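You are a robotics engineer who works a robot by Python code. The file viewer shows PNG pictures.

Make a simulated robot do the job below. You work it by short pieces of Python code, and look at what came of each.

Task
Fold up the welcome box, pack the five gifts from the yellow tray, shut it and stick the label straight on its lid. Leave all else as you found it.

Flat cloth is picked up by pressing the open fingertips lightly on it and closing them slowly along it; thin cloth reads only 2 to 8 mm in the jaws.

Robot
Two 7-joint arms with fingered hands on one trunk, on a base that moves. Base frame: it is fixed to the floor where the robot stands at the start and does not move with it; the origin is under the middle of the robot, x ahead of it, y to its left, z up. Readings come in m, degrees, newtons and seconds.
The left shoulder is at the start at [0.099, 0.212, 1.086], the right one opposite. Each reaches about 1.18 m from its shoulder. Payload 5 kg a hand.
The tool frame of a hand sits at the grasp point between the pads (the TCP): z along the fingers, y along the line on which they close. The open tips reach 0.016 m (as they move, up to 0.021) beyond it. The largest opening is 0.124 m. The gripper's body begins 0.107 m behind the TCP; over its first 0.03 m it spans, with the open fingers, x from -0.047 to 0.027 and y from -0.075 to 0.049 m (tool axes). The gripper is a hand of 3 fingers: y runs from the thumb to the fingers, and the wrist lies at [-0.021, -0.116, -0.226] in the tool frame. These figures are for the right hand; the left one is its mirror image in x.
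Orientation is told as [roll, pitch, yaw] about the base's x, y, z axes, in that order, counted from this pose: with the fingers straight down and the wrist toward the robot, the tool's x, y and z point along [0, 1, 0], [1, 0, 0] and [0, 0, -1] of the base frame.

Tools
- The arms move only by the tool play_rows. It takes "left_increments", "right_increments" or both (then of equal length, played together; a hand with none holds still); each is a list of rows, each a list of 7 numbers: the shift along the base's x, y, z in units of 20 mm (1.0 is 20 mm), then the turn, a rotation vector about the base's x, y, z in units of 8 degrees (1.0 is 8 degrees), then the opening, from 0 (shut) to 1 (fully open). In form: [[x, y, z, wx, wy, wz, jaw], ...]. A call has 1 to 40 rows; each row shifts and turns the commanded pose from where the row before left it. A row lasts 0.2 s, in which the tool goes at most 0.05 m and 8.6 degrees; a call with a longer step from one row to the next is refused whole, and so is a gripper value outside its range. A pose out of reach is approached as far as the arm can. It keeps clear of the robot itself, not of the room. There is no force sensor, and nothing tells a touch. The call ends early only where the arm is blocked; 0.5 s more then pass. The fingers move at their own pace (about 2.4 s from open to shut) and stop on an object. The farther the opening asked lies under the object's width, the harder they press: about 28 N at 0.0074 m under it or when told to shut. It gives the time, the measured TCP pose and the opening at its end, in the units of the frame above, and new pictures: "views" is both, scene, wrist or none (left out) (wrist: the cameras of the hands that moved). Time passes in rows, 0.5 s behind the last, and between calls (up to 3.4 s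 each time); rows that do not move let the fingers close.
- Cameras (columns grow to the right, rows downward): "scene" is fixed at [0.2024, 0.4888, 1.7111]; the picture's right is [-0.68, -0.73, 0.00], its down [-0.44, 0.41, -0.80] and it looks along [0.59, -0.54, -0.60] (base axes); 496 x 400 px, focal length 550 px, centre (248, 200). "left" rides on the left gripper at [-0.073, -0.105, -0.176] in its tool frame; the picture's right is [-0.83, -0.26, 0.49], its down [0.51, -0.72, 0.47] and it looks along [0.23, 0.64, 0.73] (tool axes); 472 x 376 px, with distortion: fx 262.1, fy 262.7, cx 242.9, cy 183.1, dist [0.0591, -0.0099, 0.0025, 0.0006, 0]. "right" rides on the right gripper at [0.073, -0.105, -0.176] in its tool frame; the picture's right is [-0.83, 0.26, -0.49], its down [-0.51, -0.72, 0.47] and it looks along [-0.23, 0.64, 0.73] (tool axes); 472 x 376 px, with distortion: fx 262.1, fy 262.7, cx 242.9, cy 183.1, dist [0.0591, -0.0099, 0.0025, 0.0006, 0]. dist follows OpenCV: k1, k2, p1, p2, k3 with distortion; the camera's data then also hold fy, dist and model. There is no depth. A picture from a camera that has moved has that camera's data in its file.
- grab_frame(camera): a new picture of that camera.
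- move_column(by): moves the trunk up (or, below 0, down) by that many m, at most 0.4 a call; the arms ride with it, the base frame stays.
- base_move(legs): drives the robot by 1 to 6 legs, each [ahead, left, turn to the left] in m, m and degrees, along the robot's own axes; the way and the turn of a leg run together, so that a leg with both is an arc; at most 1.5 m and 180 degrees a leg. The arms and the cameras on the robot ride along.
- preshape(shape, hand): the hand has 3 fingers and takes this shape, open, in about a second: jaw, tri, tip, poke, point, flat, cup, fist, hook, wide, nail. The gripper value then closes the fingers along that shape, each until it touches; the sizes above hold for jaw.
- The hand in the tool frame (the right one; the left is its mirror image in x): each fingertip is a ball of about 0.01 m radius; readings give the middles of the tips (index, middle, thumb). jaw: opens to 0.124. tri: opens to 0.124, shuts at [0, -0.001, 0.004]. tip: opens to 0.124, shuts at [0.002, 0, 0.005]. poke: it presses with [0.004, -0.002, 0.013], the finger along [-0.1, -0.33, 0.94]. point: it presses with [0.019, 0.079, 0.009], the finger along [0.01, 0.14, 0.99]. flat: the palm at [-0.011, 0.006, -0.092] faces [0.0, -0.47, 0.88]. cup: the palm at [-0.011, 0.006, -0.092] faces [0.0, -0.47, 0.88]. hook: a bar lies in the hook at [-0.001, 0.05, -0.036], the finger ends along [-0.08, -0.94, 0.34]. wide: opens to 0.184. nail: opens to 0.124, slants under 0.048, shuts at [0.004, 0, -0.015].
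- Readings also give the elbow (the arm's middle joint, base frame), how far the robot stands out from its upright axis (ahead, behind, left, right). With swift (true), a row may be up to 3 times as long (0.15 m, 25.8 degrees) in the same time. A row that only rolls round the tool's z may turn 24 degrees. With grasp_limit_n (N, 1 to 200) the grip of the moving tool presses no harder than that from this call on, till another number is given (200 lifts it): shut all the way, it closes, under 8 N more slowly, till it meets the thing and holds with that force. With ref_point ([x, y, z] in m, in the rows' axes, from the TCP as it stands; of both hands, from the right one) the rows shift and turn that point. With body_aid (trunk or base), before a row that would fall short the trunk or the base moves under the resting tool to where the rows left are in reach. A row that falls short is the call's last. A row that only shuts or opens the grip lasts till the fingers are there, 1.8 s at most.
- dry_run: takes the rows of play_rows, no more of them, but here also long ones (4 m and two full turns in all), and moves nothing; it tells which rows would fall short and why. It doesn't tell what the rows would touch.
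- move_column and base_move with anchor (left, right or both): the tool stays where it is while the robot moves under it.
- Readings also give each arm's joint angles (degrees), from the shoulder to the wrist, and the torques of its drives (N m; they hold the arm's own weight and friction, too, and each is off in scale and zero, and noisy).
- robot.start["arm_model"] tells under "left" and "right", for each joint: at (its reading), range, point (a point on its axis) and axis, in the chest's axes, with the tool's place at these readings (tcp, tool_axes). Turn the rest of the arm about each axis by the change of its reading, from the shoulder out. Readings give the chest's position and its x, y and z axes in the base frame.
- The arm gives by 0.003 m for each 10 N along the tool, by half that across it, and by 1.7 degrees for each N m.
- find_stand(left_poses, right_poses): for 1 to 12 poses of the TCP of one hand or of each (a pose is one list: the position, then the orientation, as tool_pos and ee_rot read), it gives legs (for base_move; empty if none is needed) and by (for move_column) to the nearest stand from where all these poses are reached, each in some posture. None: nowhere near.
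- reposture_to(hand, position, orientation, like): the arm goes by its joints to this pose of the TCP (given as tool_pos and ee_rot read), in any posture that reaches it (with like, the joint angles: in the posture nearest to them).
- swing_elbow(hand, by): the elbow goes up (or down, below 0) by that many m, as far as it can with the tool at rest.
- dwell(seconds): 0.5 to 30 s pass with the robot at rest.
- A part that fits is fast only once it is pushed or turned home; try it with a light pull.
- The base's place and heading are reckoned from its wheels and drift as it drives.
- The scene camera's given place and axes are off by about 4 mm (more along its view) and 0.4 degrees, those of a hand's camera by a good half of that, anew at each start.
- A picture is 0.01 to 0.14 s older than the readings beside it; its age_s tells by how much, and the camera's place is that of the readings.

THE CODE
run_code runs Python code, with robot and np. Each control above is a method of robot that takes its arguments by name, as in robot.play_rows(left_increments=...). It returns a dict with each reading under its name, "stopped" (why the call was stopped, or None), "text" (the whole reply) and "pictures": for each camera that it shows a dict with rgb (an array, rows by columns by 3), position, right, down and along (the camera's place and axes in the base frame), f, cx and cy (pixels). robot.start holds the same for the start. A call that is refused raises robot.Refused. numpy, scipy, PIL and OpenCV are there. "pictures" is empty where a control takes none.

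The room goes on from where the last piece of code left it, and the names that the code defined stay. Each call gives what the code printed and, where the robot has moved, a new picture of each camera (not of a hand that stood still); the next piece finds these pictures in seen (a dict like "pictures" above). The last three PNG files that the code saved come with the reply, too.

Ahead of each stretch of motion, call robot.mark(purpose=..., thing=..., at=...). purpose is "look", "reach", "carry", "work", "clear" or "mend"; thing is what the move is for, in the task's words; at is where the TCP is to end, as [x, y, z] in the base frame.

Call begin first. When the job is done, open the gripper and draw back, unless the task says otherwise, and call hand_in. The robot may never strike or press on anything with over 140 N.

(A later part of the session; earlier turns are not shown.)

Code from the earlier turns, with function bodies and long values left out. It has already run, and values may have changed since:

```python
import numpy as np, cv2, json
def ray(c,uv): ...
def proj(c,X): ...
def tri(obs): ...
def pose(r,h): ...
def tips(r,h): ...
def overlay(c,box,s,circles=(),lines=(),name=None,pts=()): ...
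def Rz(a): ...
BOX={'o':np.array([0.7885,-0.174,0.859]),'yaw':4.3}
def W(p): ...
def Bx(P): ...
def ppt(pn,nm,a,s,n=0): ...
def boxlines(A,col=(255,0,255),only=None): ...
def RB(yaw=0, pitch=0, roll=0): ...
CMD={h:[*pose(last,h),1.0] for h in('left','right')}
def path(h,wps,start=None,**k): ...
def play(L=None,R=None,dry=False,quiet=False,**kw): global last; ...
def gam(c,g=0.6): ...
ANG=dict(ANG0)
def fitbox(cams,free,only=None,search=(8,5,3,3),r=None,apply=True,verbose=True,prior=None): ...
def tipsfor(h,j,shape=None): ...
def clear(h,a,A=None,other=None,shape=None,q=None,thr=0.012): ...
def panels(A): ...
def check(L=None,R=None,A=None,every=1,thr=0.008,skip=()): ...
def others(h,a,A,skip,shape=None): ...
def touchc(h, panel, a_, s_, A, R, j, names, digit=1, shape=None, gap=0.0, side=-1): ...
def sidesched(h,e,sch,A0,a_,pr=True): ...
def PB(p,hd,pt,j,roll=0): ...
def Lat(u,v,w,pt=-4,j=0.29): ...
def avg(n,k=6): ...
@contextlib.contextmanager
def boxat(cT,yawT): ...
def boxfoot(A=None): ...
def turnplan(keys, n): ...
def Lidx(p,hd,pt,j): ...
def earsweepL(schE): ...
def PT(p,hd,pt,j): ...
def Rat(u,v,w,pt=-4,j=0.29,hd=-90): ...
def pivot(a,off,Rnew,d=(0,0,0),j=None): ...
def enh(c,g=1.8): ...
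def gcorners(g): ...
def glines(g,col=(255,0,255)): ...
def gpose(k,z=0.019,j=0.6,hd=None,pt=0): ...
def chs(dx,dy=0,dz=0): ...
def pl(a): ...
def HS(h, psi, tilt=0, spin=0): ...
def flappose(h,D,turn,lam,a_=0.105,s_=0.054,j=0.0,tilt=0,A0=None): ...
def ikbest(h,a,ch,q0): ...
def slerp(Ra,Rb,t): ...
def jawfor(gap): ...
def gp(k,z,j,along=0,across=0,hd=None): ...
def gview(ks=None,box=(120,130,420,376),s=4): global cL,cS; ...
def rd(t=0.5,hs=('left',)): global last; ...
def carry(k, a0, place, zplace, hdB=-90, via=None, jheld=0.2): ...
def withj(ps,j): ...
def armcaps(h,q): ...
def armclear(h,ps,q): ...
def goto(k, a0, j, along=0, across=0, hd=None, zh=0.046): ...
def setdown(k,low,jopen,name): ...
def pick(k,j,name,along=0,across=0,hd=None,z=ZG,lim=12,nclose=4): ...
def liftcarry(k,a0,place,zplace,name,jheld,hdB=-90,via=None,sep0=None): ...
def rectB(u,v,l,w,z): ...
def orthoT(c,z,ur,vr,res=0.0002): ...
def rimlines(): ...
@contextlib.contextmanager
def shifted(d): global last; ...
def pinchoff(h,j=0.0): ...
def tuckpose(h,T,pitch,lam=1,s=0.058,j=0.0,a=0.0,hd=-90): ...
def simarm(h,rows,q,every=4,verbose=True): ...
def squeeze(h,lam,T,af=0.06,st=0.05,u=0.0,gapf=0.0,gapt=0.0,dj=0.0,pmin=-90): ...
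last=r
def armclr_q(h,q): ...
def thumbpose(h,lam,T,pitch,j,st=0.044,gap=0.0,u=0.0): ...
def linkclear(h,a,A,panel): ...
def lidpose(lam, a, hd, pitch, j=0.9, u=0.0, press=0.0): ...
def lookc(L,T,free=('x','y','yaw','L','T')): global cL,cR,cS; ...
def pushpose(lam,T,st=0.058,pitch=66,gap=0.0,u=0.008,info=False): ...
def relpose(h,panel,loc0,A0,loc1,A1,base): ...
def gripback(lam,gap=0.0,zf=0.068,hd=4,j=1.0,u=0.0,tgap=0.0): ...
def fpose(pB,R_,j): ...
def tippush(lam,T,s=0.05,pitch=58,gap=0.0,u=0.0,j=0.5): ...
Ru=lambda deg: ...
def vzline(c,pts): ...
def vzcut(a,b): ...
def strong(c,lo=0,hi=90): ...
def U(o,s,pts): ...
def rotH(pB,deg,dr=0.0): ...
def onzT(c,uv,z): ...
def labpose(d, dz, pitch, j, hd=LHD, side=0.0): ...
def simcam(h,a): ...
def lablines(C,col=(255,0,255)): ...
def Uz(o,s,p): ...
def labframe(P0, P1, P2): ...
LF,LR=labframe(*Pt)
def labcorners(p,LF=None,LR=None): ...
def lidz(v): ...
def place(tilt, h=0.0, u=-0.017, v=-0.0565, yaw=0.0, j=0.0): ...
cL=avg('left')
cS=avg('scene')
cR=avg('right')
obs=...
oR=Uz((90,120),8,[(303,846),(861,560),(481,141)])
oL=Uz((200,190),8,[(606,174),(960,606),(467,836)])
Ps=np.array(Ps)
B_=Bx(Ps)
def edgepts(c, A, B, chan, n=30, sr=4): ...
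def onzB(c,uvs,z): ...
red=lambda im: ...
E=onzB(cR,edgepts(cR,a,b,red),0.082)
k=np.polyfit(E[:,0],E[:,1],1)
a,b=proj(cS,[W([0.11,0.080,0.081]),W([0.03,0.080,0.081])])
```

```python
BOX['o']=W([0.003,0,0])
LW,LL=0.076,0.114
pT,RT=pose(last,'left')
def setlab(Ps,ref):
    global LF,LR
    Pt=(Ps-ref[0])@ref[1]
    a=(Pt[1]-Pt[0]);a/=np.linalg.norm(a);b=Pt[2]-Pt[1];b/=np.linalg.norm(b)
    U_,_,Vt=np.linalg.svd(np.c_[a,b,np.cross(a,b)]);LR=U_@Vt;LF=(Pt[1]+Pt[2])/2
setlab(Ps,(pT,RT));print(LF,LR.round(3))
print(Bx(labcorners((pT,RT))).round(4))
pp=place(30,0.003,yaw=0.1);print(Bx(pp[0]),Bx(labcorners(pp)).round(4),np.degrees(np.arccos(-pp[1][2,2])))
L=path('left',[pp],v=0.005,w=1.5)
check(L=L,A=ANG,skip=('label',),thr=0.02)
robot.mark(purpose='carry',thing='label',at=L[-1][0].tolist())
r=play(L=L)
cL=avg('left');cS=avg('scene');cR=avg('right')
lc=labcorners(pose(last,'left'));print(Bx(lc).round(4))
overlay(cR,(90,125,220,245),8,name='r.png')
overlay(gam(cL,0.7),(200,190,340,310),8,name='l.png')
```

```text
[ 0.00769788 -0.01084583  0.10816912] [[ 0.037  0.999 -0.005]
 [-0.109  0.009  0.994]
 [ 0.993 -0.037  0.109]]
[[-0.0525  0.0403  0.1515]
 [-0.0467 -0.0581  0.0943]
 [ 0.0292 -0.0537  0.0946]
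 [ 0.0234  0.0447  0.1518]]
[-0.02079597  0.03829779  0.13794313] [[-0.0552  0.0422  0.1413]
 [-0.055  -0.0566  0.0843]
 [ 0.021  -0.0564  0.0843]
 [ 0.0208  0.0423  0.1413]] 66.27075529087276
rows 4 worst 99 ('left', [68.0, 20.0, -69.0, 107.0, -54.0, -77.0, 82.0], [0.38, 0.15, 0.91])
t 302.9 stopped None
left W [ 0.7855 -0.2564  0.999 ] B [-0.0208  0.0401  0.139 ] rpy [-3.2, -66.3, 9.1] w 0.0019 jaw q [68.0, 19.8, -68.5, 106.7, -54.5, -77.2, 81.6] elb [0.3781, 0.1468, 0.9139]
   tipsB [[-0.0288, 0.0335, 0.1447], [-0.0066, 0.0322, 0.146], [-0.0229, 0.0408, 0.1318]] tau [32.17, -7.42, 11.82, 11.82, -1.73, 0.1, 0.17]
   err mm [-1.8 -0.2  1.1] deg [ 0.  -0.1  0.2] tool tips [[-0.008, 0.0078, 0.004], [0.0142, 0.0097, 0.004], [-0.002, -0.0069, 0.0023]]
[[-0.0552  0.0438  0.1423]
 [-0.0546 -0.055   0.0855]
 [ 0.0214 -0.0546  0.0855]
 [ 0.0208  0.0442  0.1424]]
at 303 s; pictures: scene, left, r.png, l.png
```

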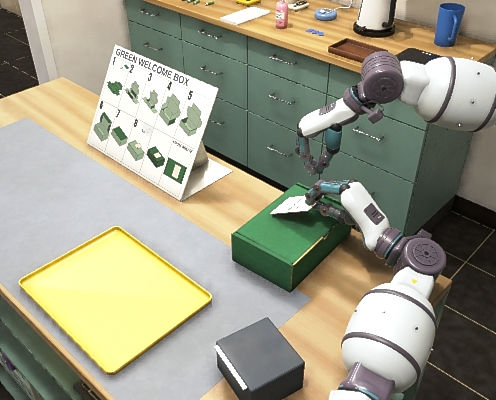

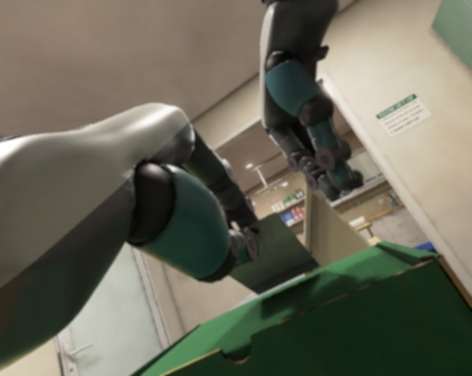

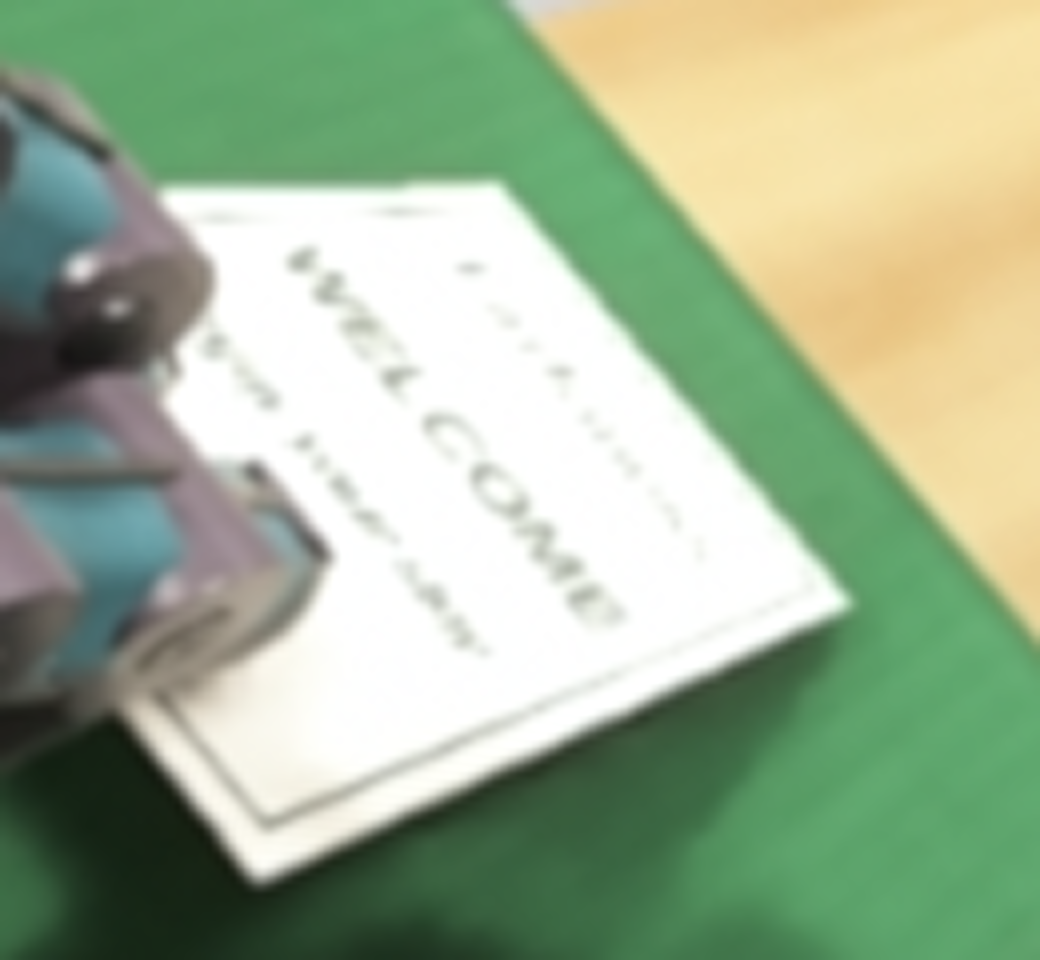

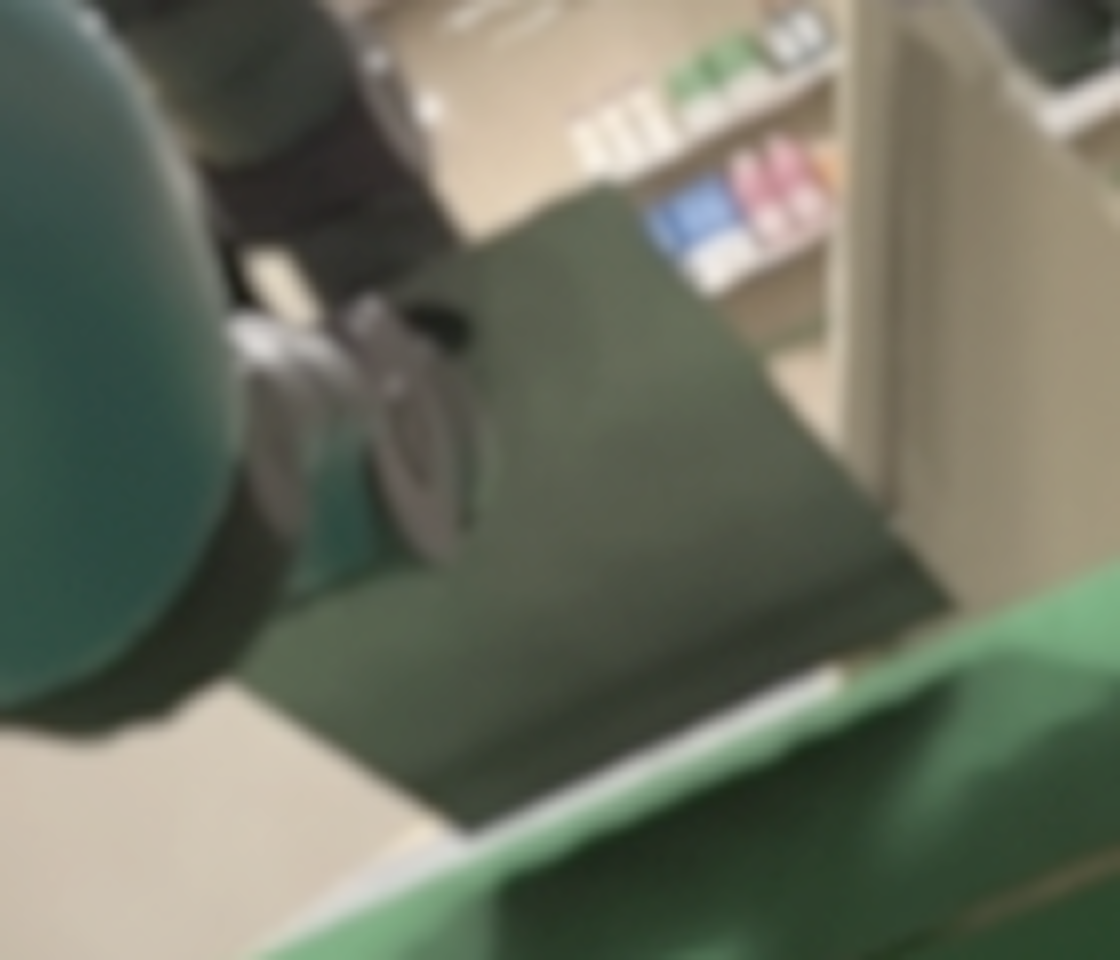

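```python
oR=Uz((90,125),8,[(258,891),(857,604),(500,181)])
Ps2=[]
for a,b in zip(oR,oL):
    X,e=tri([(cR,a),(cL,b)]);Ps2.append(X);print(Bx(X).round(4),np.round(e,4))
B_=Bx(np.array(Ps2))
print('yaw long',np.degrees(np.arctan2(B_[1,0]-B_[0,0],-(B_[1,1]-B_[0,1]))),'yaw short',np.degrees(np.arctan2(B_[2,1]-B_[1,1],B_[2,0]-B_[1,0])))
E=onzB(cR,edgepts(cR,np.array(oR[1])*.9+np.array(oR[2])*.1,np.array(oR[1])*.1+np.array(oR[2])*.9,red),0.0855);k=np.polyfit(E[:,0],E[:,1],1);print('label edge',np.degrees(k[0]),k[1])
# left: far edge down, then the pinch sinks on a circle about that edge, the hand keeping its attitude
p0=place(30,0.0,yaw=0.1)
pin_t=np.array([0,0.001,0.003]);edge=W([-0.017,-0.0565,lidz(-0.0565)])
pc=p0[0]+p0[1]@pin_t;rB=Bx(pc)-Bx(edge);rad=np.hypot(rB[1],rB[2]);a0=np.arctan2(rB[2],rB[1]);print(rad,np.degrees(a0))
def sink(t,out=0.0,dz=0.0,j=0.0):
    a=np.radians(t);return (p0[0]+Rz(BOX['yaw'])@np.array([0,rad*(np.cos(a)-np.cos(a0))+out,rad*(np.sin(a)-np.sin(a0))+dz]),p0[1],j)
TL=19
def rpress(v,zlab,j=0.0,hd=-65,pt=-8,u=-0.017):
    R_=RB(hd,pt);tp=np.array(last['right_fingertips']);off=tp.mean(0)
    P=(tp-off)@R_.T;low=P[:,2].min()-0.010
    return (W([u,v,zlab-low])-R_@off,R_,j)
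VP=-0.036
zl=lidz(-0.0565)+(VP+0.0565)*np.tan(np.radians(TL))
Lw=path('left',[p0,sink(25),sink(TL)],v=0.004)
Rw=path('right',[rpress(VP-0.003,zl+0.04,u=-0.05),rpress(VP,zl+0.012,u=-0.02),rpress(VP,zl+0.004)],v=0.014)
print(len(Lw),len(Rw),zl)
check(L=Lw,R=Rw,A=ANG,skip=('label',),thr=0.025)
print(simarm('right',Rw,np.array(last['right_joint angles'])))
print(Bx(Rw[-1][0]+np.array(last['right_fingertips'])@Rw[-1][1].T).round(4))
for o,j in((0,0.0),(0.005,0.08),(0.02,0.12),(0.04,0.15)):
    p=sink(TL,o,0.0,j);print(o,Bx(p[0]+tipsfor('left',j)@p[1].T).round(4).tolist(),clear('left',p,ANG,thr=0.025))
```

```text
[-0.055   0.0445  0.1428] [0.0007 0.0007]
[-0.0547 -0.0544  0.0862] [0.0006 0.0006]
[ 0.0209 -0.0534  0.0863] [0.0013 0.0013]
yaw long 0.21267649156950735 yaw short 0.7482148609933965
label edge 0.7930264994849001 -0.053671568867671465
0.10604236053070612 30.199208751875382
7 10 0.08836961350833558
2  L {F: (thb1, 22), L: (thb1, 23), T: (thb1, 24)}
3  L {F: (thb1, 18), L: (thb1, 20), T: (thb1, 20)}
4  L {table: (fore, 25), F: (thb1, 14), L: (thb1, 16), T: (thb1, 16)}
5  L {table: (fore, 23), F: (thb1, 10), L: (thb1, 13), T: (thb1, 13)}
6  L {table: (fore, 22), F: (thb1, 8), L: (thb1, 11), T: (thb1, 11)}
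8  L {table: (fore, 22), F: (thb1, 8), L: (thb1, 11), T: (thb1, 11)} R {L: (mid2, 19)}
9  L {table: (fore, 22), F: (thb1, 8), L: (thb1, 11), T: (thb1, 11)} R {B: (mid1, 25), L: (mid2, 13)}
rows 10 worst 8 ('left', [67.0, 20.0, -69.0, 106.0, -56.0, -77.0, 83.0], [0.37, 0.15, 0.9]) ('right', [101.0, 29.0, -71.0, 82.0, 67.0, -71.0, 17.0], [0.49, -0.61, 1.15])
   0 [100.0, 40.0, -67.0, 88.0, 70.0, -66.0, 12.0] e 0.0 elb [0.44, -0.69, 1.15] wr [0.78, -0.41, 1.24] clr 0.299
   4 [103.0, 33.0, -69.0, 82.0, 70.0, -72.0, 14.0] e 0.0 elb [0.48, -0.64, 1.16] wr [0.8, -0.35, 1.24] clr 0.289
   8 [102.0, 29.0, -71.0, 82.0, 67.0, -72.0, 17.0] e 0.0 elb [0.49, -0.61, 1.15] wr [0.8, -0.31, 1.21] clr 0.261
   9 [101.0, 29.0, -71.0, 82.0, 67.0, -71.0, 17.0] e 0.0 elb [0.49, -0.61, 1.15] wr [0.8, -0.3, 1.21] clr 0.256
(array([101.26389865,  29.24875389, -71.06149132,  81.5746703 ,
        66.88581049, -71.26923356,  17.09575662]), {'margin': 42, 'err': np.float64(0.0002), 'clear': np.float64(0.256), 'dq': 2})
[[-0.0048 -0.0362  0.1024]
 [-0.0283 -0.043   0.1042]
 [-0.0178 -0.0288  0.1057]]
0 [[-0.0289, 0.0385, 0.1235], [-0.0049, 0.0379, 0.1229], [-0.021, 0.0477, 0.1045]] {'F': ('thb1', 8), 'L': ('thb1', 11), 'T': ('thb1', 11)}
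0.005 [[-0.0289, 0.0417, 0.1277], [-0.0051, 0.041, 0.1273], [-0.0211, 0.0548, 0.1001]] {'F': ('thb1', 3), 'L': ('thb1', 7), 'T': ('thb1', 7)}
0.02 [[-0.029, 0.0558, 0.1298], [-0.0052, 0.0551, 0.1295], [-0.0211, 0.0708, 0.0979]] {'F': ('thb2', 6), 'L': ('thb2', 10), 'T': ('thb2', 10)}
0.04 [[-0.029, 0.0751, 0.1314], [-0.0052, 0.0744, 0.1312], [-0.0211, 0.0916, 0.0963]] {'F': ('thb2', 11), 'L': ('thb2', 16), 'T': ('thb2', 16)}
at 303 s; pictures: none, as the robot has not moved
```

```python
p0=place(30,0.0,yaw=-0.3,v=-0.0575)
TL=22
def rcontact(v,tilt,press=0.0,u=-0.017,hd=-65,pt=-8):
    R_=RB(hd,pt);tp=np.array(last['right_fingertips']);off=tp.mean(0)
    P=((tp-off)@R_.T)@Rz(BOX['yaw']);t=np.radians(tilt)
    vv=v+P[:,1];surf=np.maximum(lidz(-0.0565)+(vv+0.0565)*np.tan(t),lidz(vv)) if tilt>0 else lidz(vv)
    need=surf+np.array([0.010,0.010,0.012])/np.cos(t)-P[:,2]
    return (W([u,v,need.max()-press])-R_@off,R_,0.0)
VP=-0.038
Lw=path('left',[p0,sink(26),sink(TL)],v=0.004)
Rw=path('right',[rcontact(VP-0.003,TL,-0.04,u=-0.05),rcontact(VP,TL,-0.012,u=-0.02),rcontact(VP,TL,-0.005)],v=0.014)
Rw=list(Rw)+[rcontact(VP,TL,-0.002),rcontact(VP,TL,0.001),rcontact(VP,TL,0.002)]
check(L=Lw,R=Rw,A=ANG,skip=('label','table'),thr=0.015)
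robot.mark(purpose='work',thing='label',at=Rw[-1][0].tolist())
tau0=np.array(last['right_joint torques'])
r=play(L=Lw,R=Rw)
cL=avg('left');cS=avg('scene');cR=avg('right')
lt=[W([u,v,lidz(v)]) for u,v in((-0.055,0.0575),(-0.055,-0.0565),(0.021,-0.0565),(0.021,0.0575))]
overlay(cS,(220,150,400,300),6,lines=lablines(lt),name='s.png')
overlay(cR,(0,100,330,376),3,lines=lablines(lt),name='r.png')
overlay(gam(cL,0.7),(180,160,360,320),6,lines=lablines(lt),circles=[(t,0.01) for t in tips(last,'right')],name='l.png')
```

```text
5  L {F: (thb1, 14)}
10  L {F: (thb1, 14)} R {L: (mid2, 14)}
11  L {F: (thb1, 14)} R {L: (mid2, 11)}
12  L {F: (thb1, 14)} R {L: (mid2, 10)}
rows 13 worst 10 ('left', [67.0, 20.0, -69.0, 106.0, -56.0, -77.0, 83.0], [0.37, 0.15, 0.91]) ('right', [101.0, 29.0, -71.0, 81.0, 67.0, -71.0, 17.0], [0.49, -0.61, 1.15])
t 306.0 stopped None
left W [ 0.781  -0.256   0.9817] B [-0.0198  0.0445  0.1217] rpy [-3.1, -66.3, 8.4] w 0.0031 jaw q [67.0, 20.2, -69.5, 106.0, -55.8, -76.8, 83.6] elb [0.3755, 0.1515, 0.9094]
   tipsB [[-0.0279, 0.038, 0.1274], [-0.0057, 0.0364, 0.1287], [-0.0202, 0.0461, 0.1133]] tau [33.53, -6.64, 12.52, 11.77, -2.08, -0.06, 0.28]
right W [ 0.8612 -0.2381  0.9683] B [-0.0126 -0.0374  0.1083] rpy [0.1, 8.0, 32.5] w 0.0 jaw q [100.8, 28.7, -70.7, 80.6, 66.7, -71.1, 16.5] elb [0.4879, -0.6042, 1.1472]
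   tipsB [[-0.0029, -0.0392, 0.1025], [-0.0265, -0.046, 0.1043], [-0.0159, -0.0319, 0.1058]] tau [42.29, 4.53, 13.27, 1.73, -0.01, 0.27, 0.14]
   err mm [-0.5  0.3  0.3] deg [ 0.1 -0.1  0. ] tool tips [[-0.008, 0.0078, 0.004], [0.0142, 0.0097, 0.004], [-0.0003, -0.0083, 0.0019]]
   err mm [0.8 2.  3.1] deg [ 0.1  0.1 -0.1] tool tips [[0.008, 0.0065, 0.005], [-0.0162, 0.0025, 0.0037], [-0.0007, -0.006, 0.0034]]
at 306 s; pictures: scene, right, left, s.png, r.png, l.png
```

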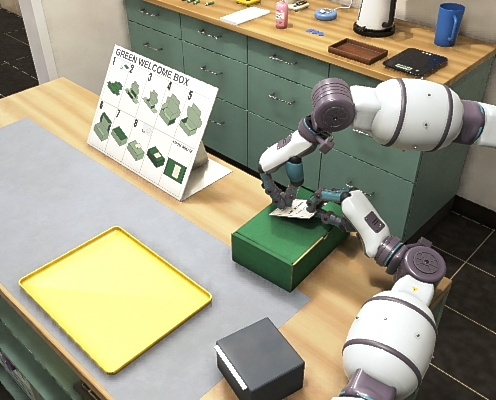

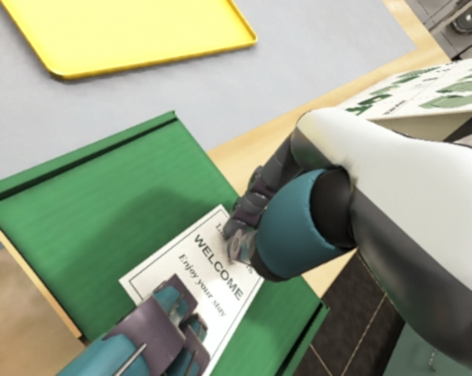

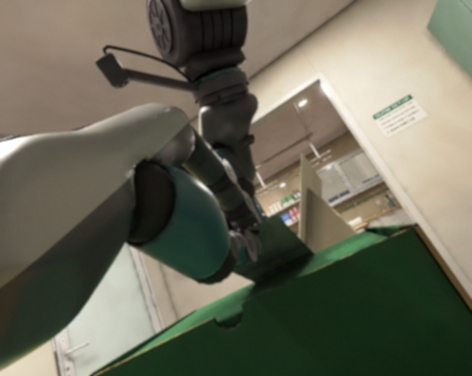

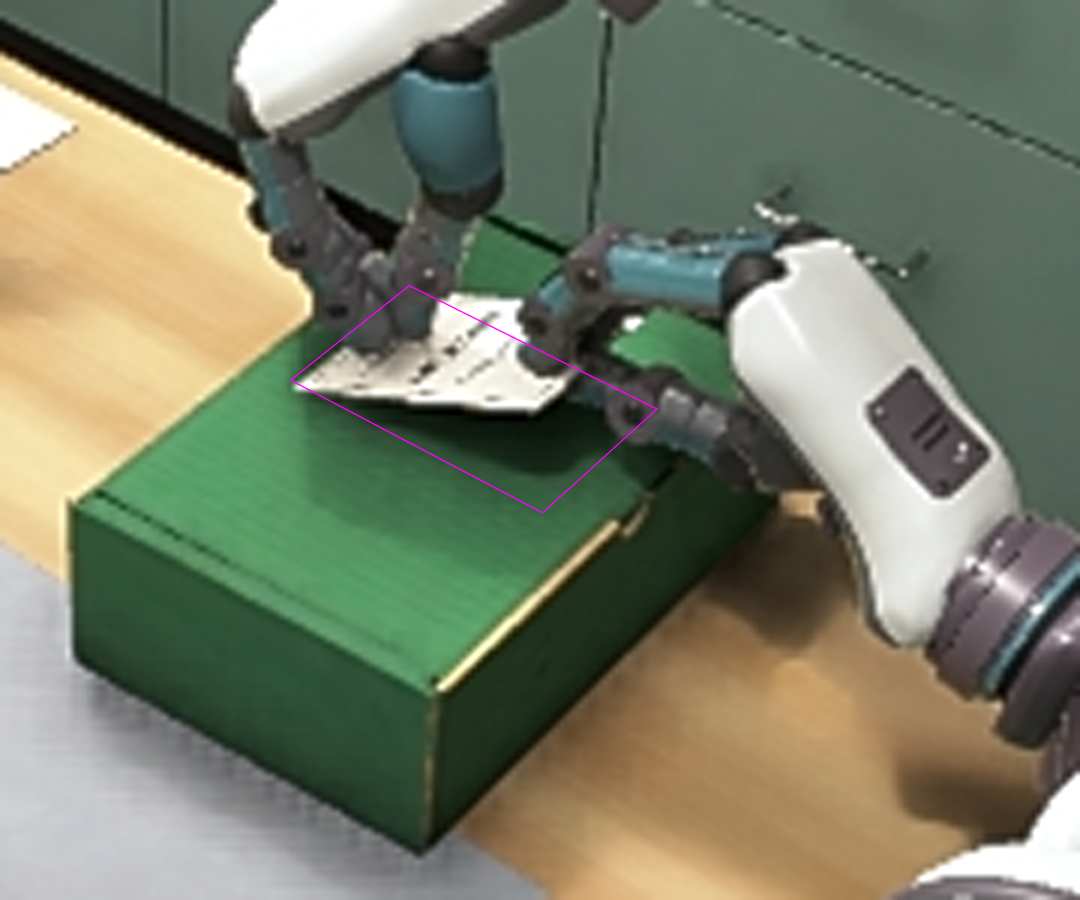

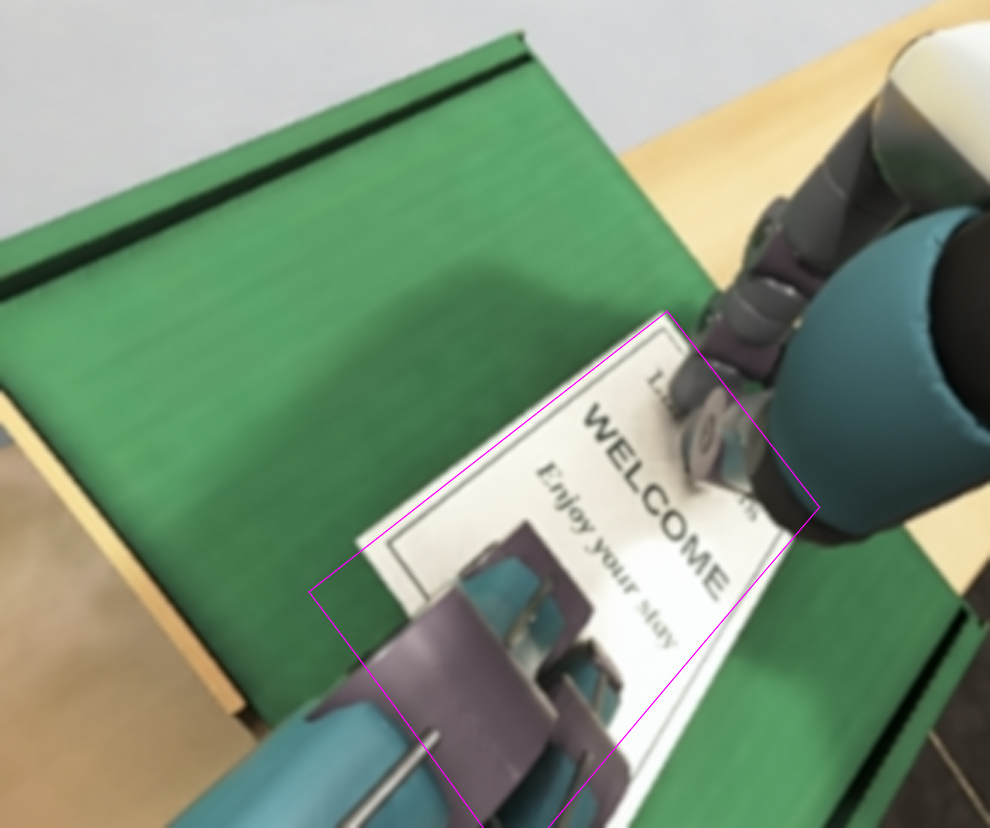

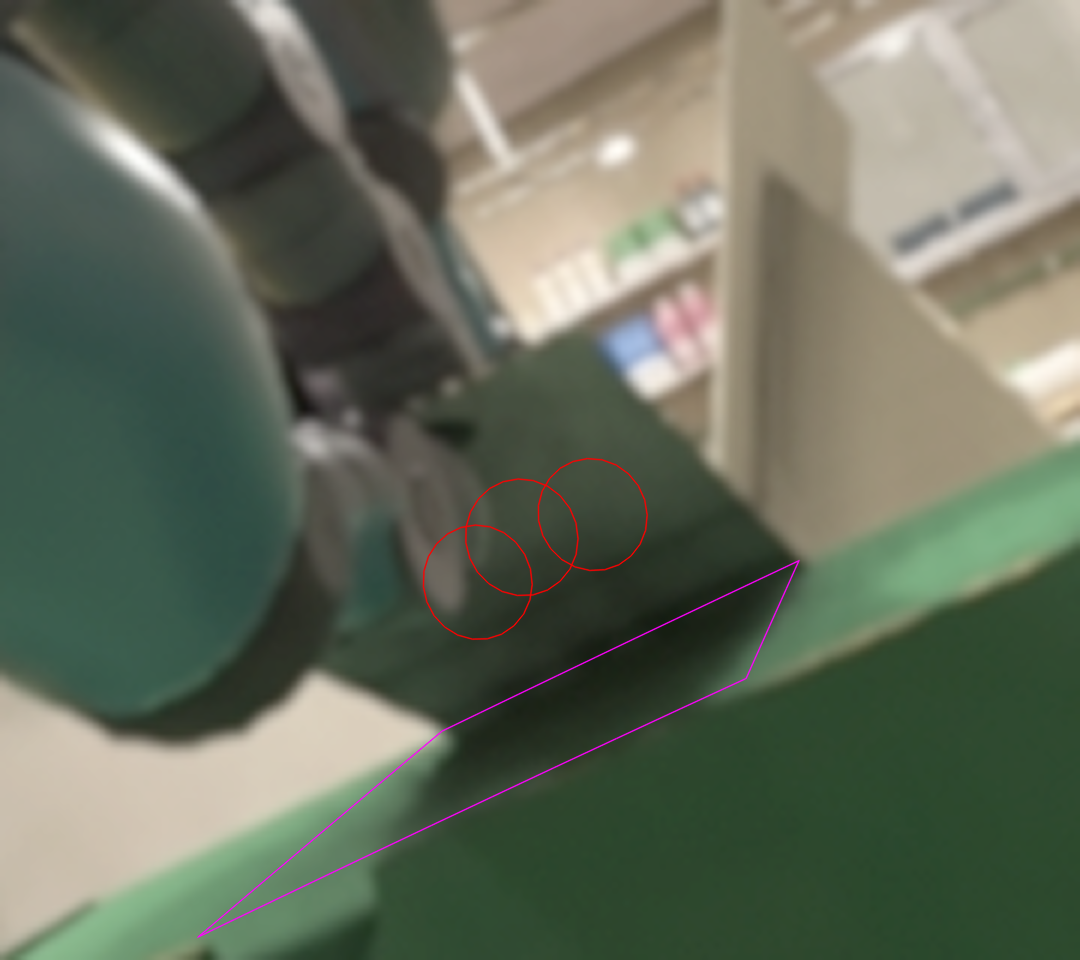

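```python
r0=tuple(CMD['right']);rf=rcontact(VP,0,0.005);D=r0[0][2]-rf[0][2];print('down',D)
def rd(d): return (r0[0]+[0,0,-d],r0[1],0.0)
Rw=[rd(x) for x in (0.0025,0.003,0.0035,0.005,0.0075,0.0105,D-0.001,D,D,D)]
Lw=[sink(TL),sink(TL,0,0.0,0.06),sink(TL,0.001,0.0,0.11),sink(TL,0.007,0.0,0.14),sink(TL,0.015,0.0,0.14),sink(TL,0.025,0.001,0.14),sink(TL,0.036,0.004,0.14),sink(TL,0.047,0.012,0.14),sink(TL,0.056,0.024,0.14),sink(TL,0.062,0.036,0.14)]
check(L=Lw,R=Rw,A=ANG,skip=('label','table'),thr=0.015)
robot.mark(purpose='work',thing='label',at=Rw[-1][0].tolist())
r=play(L=Lw,R=Rw)
cL=avg('left');cS=avg('scene');cR=avg('right')
overlay(cS,(220,150,400,300),6,lines=lablines(lt),name='s.png')
overlay(cR,(0,100,330,376),3,lines=lablines(lt),name='r.png')
overlay(gam(cL,0.7),(180,180,400,360),5,circles=[(t,0.01) for t in tips(last,'right')],name='l.png')
```

```text
down 0.013573018796665948
0  L {F: (thb1, 14)} R {L: (mid2, 8)}
1  L {F: (thb1, 11), L: (thb1, 14), T: (thb1, 14)} R {L: (mid2, 7)}
2  L {F: (thb1, 7), L: (thb1, 10), T: (thb1, 10)} R {L: (mid2, 7)}
3  L {F: (thb1, 6), L: (thb1, 10), T: (thb1, 10)} R {L: (mid2, 5)}
4  L {F: (thb1, 8), L: (thb2, 13), T: (thb2, 13)} R {B: (mid1, 14), L: (mid2, 3)}
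5  L {F: (thb2, 12)} R {B: (mid1, 11), L: (mid2, 0)}
6  R {B: (mid1, 10), L: (mid2, -3)}
7  R {B: (mid1, 9), L: (mid2, -4)}
rows 10 worst -4 ('left', [66.0, 20.0, -70.0, 115.0, -56.0, -82.0, 76.0], [0.37, 0.15, 0.9]) ('right', [100.0, 29.0, -71.0, 81.0, 66.0, -70.0, 17.0], [0.48, -0.61, 1.14])
t 309.4 stopped None
left W [ 0.7192 -0.2652  1.0164] B [-0.0208  0.107   0.1564] rpy [-3.1, -66.3, 8.4] w 0.0183 jaw q [65.6, 20.2, -70.1, 115.3, -56.1, -82.3, 76.4] elb [0.3671, 0.1498, 0.9038]
   tipsB [[-0.029, 0.0964, 0.1717], [-0.0054, 0.0946, 0.1702], [-0.0219, 0.1111, 0.1367]] tau [29.67, -6.11, 10.94, 11.01, -1.89, 0.41, 0.31]
right W [ 0.8602 -0.2383  0.9568] B [-0.0127 -0.0364  0.0968] rpy [0.2, 7.9, 32.6] w 0.0 jaw q [100.1, 28.7, -70.6, 80.6, 66.1, -70.4, 16.5] elb [0.4865, -0.6068, 1.1382]
   tipsB [[-0.0027, -0.0372, 0.0924], [-0.0265, -0.045, 0.0927], [-0.016, -0.0308, 0.0943]] tau [38.5, 2.8, 10.96, 1.5, -0.04, 0.11, 0.21]
   err mm [-0.9 -0.7 -1. ] deg [ 0.1 -0.1  0. ] tool tips [[-0.0082, 0.0182, 0.0038], [0.0155, 0.0177, 0.0051], [-0.0009, -0.0197, 0.0041]]
   err mm [-0.2  1.8  5.2] deg [0.2 0.  0. ] tool tips [[0.0087, 0.0055, 0.0037], [-0.0162, 0.0025, 0.0037], [-0.0007, -0.006, 0.0034]]
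at 309 s; pictures: scene, right, left, s.png, r.png, l.png
```

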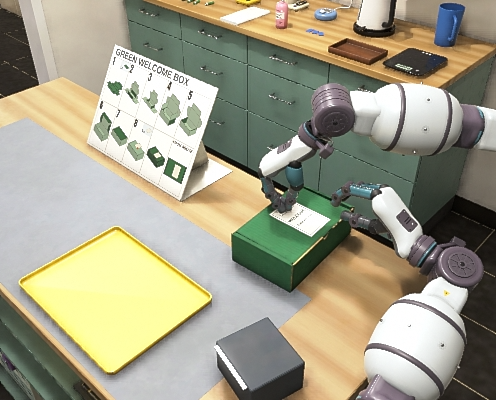

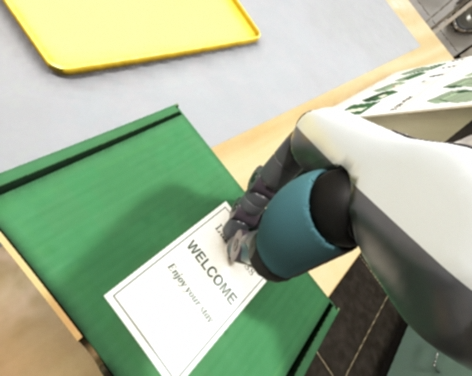

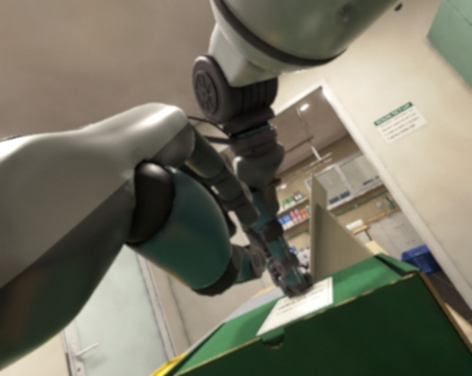

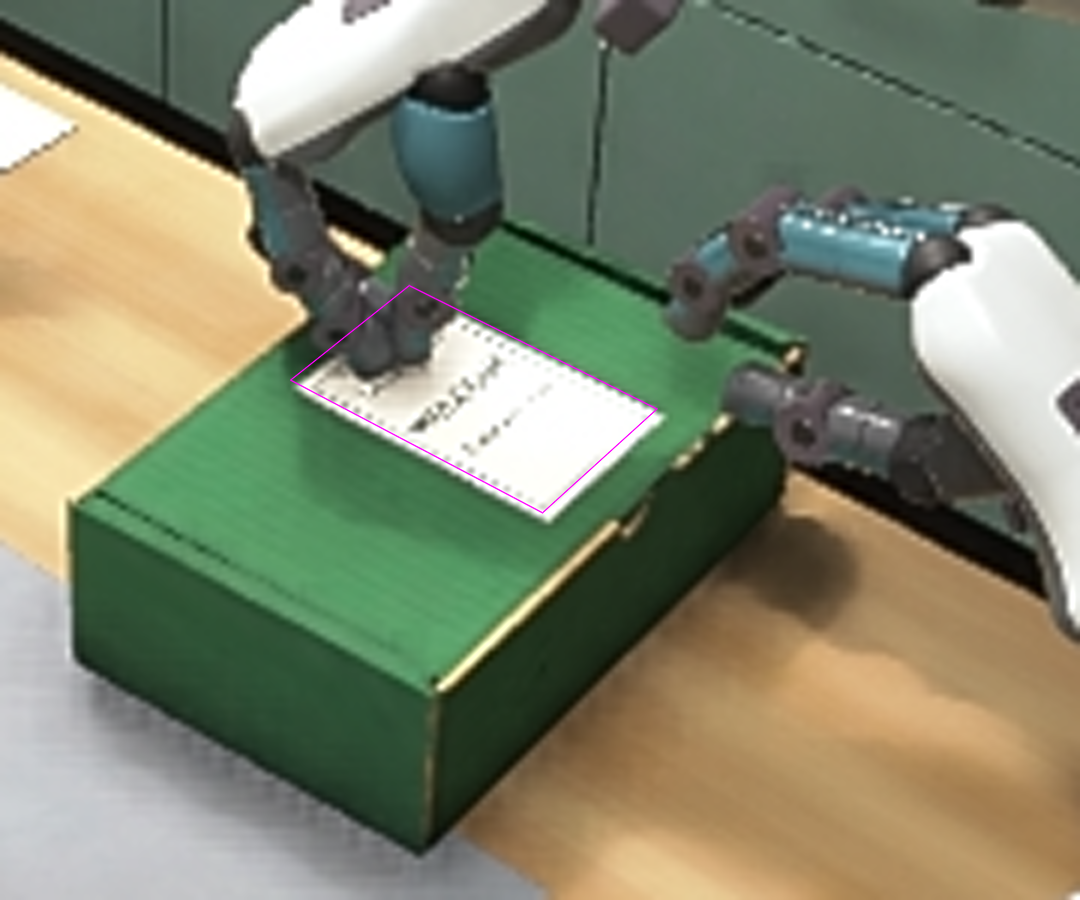

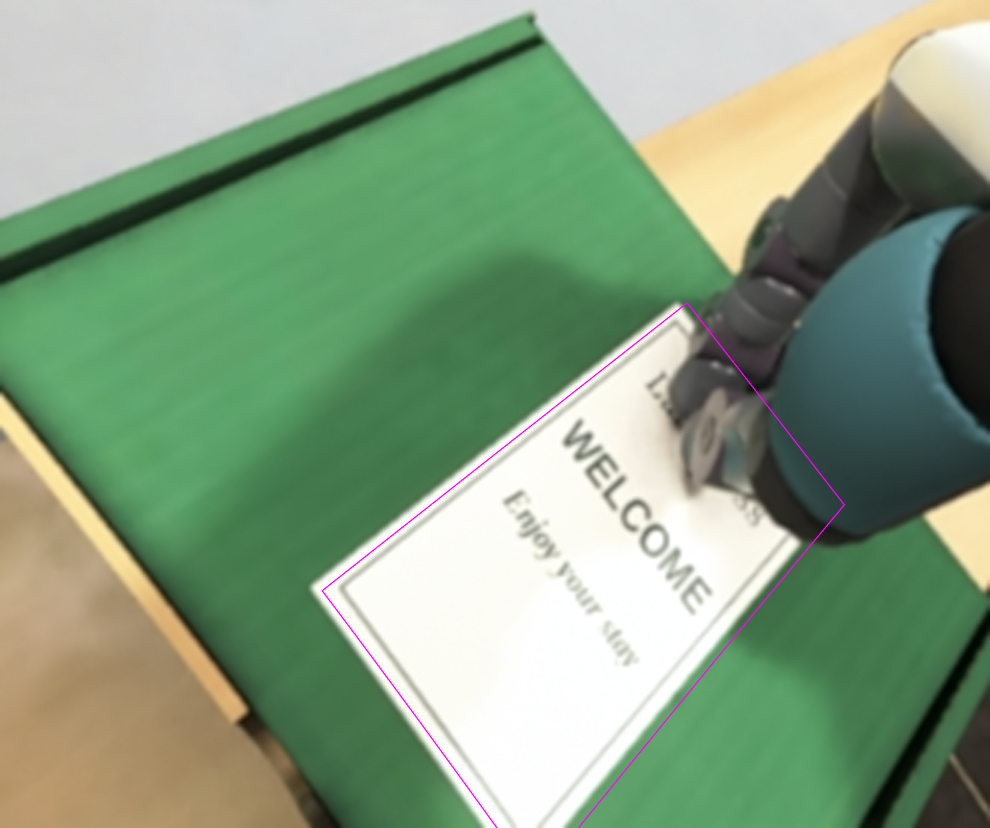

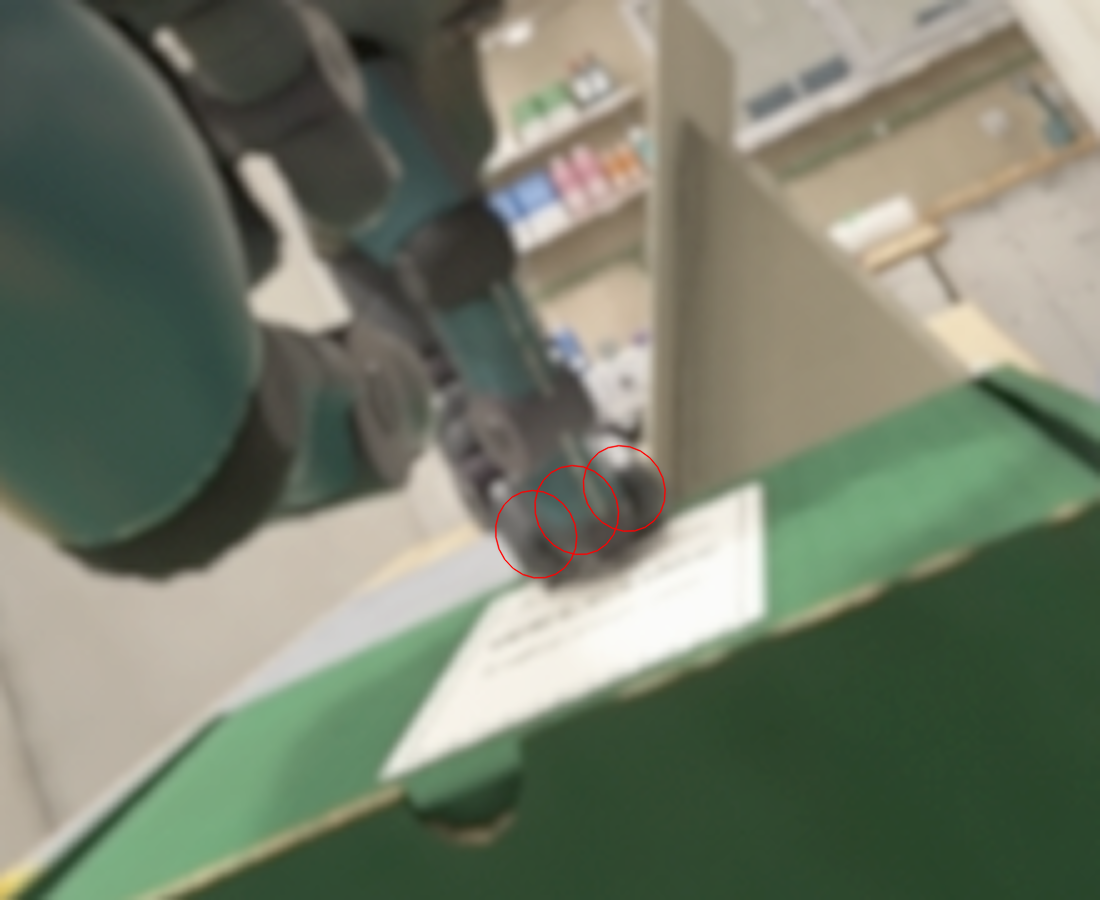

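```python
pn=panels(ANG)
for nm in('T','Dn','Df','L'):
    P=np.array([ppt(pn,nm,a,s) for a,s in pn[nm][1]]);print(nm,P.min(0).round(4),P.max(0).round(4))
def online(c,A,B,zf=lidz,sr=5):
    a,b=proj(c,[W([A[0],A[1],zf(A[1])]),W([B[0],B[1],zf(B[1])])]);uv=edgepts(c,a,b,red,sr=sr)
    out=[]
    for u_ in uv:
        z=0.08
        for _ in range(3): p=onzB(c,[u_],z)[0];z=zf(p[1])
        out.append(p)
    return np.array(out)
for nm,A,B in(('label left',(0.023,-0.05),(0.023,0.052)),('label right',(-0.053,-0.015),(-0.053,0.04))):
    E=online(cR,A,B);k=np.polyfit(E[:,1],E[:,0],1);print(nm,'yaw',-np.degrees(k[0]).round(2),'u',k[1].round(4))
for nm,A,B in(('label near',(0.018,0.058),(-0.035,0.058)),('lid back',(0.11,-0.0766),(0.03,-0.0766))):
    E=online(cR,A,B);k=np.polyfit(E[:,0],E[:,1],1);print(nm,'yaw',np.degrees(k[0]).round(2),'v',E[:,1].mean().round(4))
```

```text
T [-0.108   0.0738  0.001 ] [0.108  0.0744 0.075 ]
Dn [-0.111  -0.0762  0.0058] [-0.111   0.0668  0.0789]
Df [ 0.111  -0.0762  0.0058] [0.111  0.0668 0.0789]
L [-0.111  -0.0792  0.075 ] [0.111  0.0738 0.079 ]
label left yaw -0.17 u 0.0231
label right yaw -0.14 u -0.0526
label near yaw -0.3 v 0.059
lid back yaw 0.1 v -0.0758
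at 309 s; pictures: none, as the robot has not moved
```

```python
def rp(v,press): return rcontact(v,0,press,u=-0.017)
PR=0.008
Rw=[rp(VP,PR),rp(VP,PR),rp(VP,0.002),rp(VP+0.004,-0.008),rp(-0.018,-0.012),rp(-0.001,-0.008),rp(0.002,-0.001),rp(0.002,0.004),rp(0.002,PR),rp(0.002,PR),rp(0.002,PR),rp(0.002,0.002),rp(0.005,-0.008),rp(0.021,-0.012),rp(0.036,-0.008),rp(0.039,-0.001),rp(0.039,0.004),rp(0.039,PR),rp(0.039,PR)]
Lw=path('left',[PB([0.01,0.135,0.20],-90,58,0.35),PB([0.10,0.15,0.25],-90,45,1.0)],v=0.02,w=5)
print(len(Lw),len(Rw))
print(simarm('left',Lw,np.array(last['left_joint angles'])))
check(L=Lw,R=Rw,A=ANG,skip=('label','L','T'),thr=0.03)
```

```text
10 19
   0 [66.0, 20.0, -69.0, 117.0, -54.0, -83.0, 74.0] e 0.0 elb [0.37, 0.15, 0.9] wr [0.46, -0.27, 1.01] clr 0.043
   4 [67.0, 22.0, -63.0, 129.0, -40.0, -92.0, 61.0] e 0.0 elb [0.37, 0.16, 0.91] wr [0.43, -0.23, 1.11] clr 0.042
   8 [68.0, 25.0, -53.0, 137.0, -24.0, -99.0, 55.0] e 0.0 elb [0.38, 0.2, 0.93] wr [0.42, -0.17, 1.18] clr 0.048
   9 [68.0, 26.0, -52.0, 137.0, -22.0, -100.0, 54.0] e 0.0 elb [0.38, 0.2, 0.93] wr [0.42, -0.16, 1.19] clr 0.048
(array([ 68.44001717,  25.61607946, -52.04647752, 137.37802707,
       -22.0536583 , -99.80113904,  53.79070859]), {'margin': 7, 'err': np.float64(0.0), 'clear': np.float64(0.041), 'dq': 4})
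0  R {B: (mid1, 5)}
2  R {B: (mid1, 10)}
3  R {B: (mid1, 21)}
4  L {hand: (mid0, 25)} R {hand: (cam, 25)}
5  L {hand: (idx1, 5)} R {hand: (cam, 5)}
6  L {hand: (idx1, 8)} R {hand: (cam, 8)}
7  L {hand: (idx1, 21)} R {hand: (cam, 21)}
14  R {F: (thb2, 25)}
15  R {F: (thb2, 19)}
16  R {F: (thb2, 17)}
17  R {F: (thb2, 15)}
rows 19 worst 5 ('left', [68.0, 26.0, -52.0, 137.0, -22.0, -100.0, 54.0], [0.38, 0.2, 0.93]) ('right', [97.0, 36.0, -71.0, 96.0, 64.0, -72.0, 25.0], [0.45, -0.66, 1.13])
at 309 s; pictures: none, as the robot has not moved
```

```python
Lw=path('left',[PB([0.04,0.13,0.168],-93,62,0.2),PB([0.12,0.135,0.19],-96,54,0.55),PB([0.19,0.12,0.23],-98,45,1.0)],v=0.02,w=5)
print(len(Lw),[round(float(p[2]),2) for p in Lw])
print(simarm('left',Lw,np.array(last['left_joint angles'])))
w=check(L=Lw,R=Rw,A=ANG,skip=('label','L','T','B'),thr=0.04)
```

```text
13 [0.15, 0.17, 0.18, 0.21, 0.29, 0.37, 0.45, 0.53, 0.63, 0.74, 0.84, 0.95, 1.0]
   0 [65.0, 21.0, -70.0, 117.0, -55.0, -83.0, 75.0] e 0.0 elb [0.36, 0.16, 0.9] wr [0.46, -0.26, 1.01] clr 0.044
   4 [64.0, 30.0, -66.0, 129.0, -45.0, -83.0, 71.0] e 0.0 elb [0.34, 0.23, 0.92] wr [0.43, -0.18, 1.05] clr 0.071
   8 [65.0, 41.0, -59.0, 137.0, -27.0, -82.0, 69.0] e 0.0 elb [0.32, 0.31, 0.96] wr [0.42, -0.1, 1.1] clr 0.111
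   12 [69.0, 49.0, -51.0, 140.0, -7.0, -80.0, 67.0] e 0.0 elb [0.31, 0.36, 1.02] wr [0.44, -0.03, 1.17] clr 0.16
(array([ 69.29491487,  49.22577651, -51.3481034 , 139.67672401,
        -7.04102486, -80.14959728,  66.84532306]), {'margin': 4, 'err': np.float64(0.0), 'clear': np.float64(0.044), 'dq': 6})
14  R {F: (thb2, 25)}
15  R {F: (thb2, 19)}
16  R {F: (thb2, 17)}
17  R {F: (thb2, 15)}
rows 19 worst 15 ('left', [69.0, 49.0, -51.0, 140.0, -7.0, -80.0, 67.0], [0.31, 0.36, 1.02]) ('right', [97.0, 36.0, -71.0, 96.0, 64.0, -72.0, 25.0], [0.45, -0.66, 1.13])
at 309 s; pictures: none, as the robot has not moved
```

```python
Lw=path('left',[PB([0.04,0.128,0.168],-93,62,0.2),PB([0.12,0.12,0.19],-96,54,0.55),PB([0.20,0.09,0.235],-98,45,1.0)],v=0.02,w=5)
w=check(L=Lw,R=Rw,A=ANG,skip=('label','L','T','B','F'),thr=0.04)
assert w>25
robot.mark(purpose='work',thing='label',at=Rw[-1][0].tolist())
r=play(L=Lw,R=Rw)
cS=avg('scene');cR=avg('right')
overlay(cS,(200,130,400,310),5,lines=lablines(lt),name='s.png')
overlay(cR,(0,0,472,376),2,lines=lablines(lt),name='r.png')
```

```text
rows 19 worst 99 ('left', [71.0, 50.0, -51.0, 136.0, -5.0, -76.0, 67.0], [0.31, 0.37, 1.03]) ('right', [97.0, 36.0, -71.0, 96.0, 64.0, -72.0, 25.0], [0.45, -0.66, 1.13])
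t 313.5 stopped None
left W [ 0.7063 -0.0419  1.0959] B [0.2023 0.0903 0.2359] rpy [0.1, -45.1, -0.6] w 0.1171 jaw q [71.5, 50.9, -51.5, 136.2, -4.8, -76.3, 67.8] elb [0.3099, 0.3684, 1.037]
   tipsB [[0.1855, 0.0389, 0.2829], [0.2106, 0.0341, 0.2832], [0.2098, 0.1392, 0.1829]] tau [27.54, 7.6, 12.59, 6.01, -1.69, 0.71, 0.29]
right W [ 0.7853 -0.2476  0.9542] B [-0.012   0.0391  0.0942] rpy [0.3, 7.4, 32.7] w 0.0 jaw q [98.4, 35.7, -71.8, 95.3, 64.3, -71.5, 24.8] elb [0.4551, -0.6569, 1.1341]
   tipsB [[-0.0033, 0.0393, 0.0894], [-0.0258, 0.0304, 0.0901], [-0.0157, 0.0441, 0.0916]] tau [29.43, 5.06, 7.08, 1.27, 0.46, -0.89, 0.04]
   err mm [-0.6  2.2  0.9] deg [ 0.1 -0.1 -0.1] tool tips [[-0.0093, 0.0709, 0.0046], [0.0162, 0.072, 0.0052], [0.0005, -0.0724, 0.0024]]
   err mm [0.8 2.7 9.5] deg [ 0.6 -0.3  0.1] tool tips [[0.008, 0.0041, 0.0043], [-0.0162, 0.0025, 0.0037], [-0.0012, -0.0057, 0.0034]]
at 314 s; pictures: scene, right, left, s.png, r.png
```

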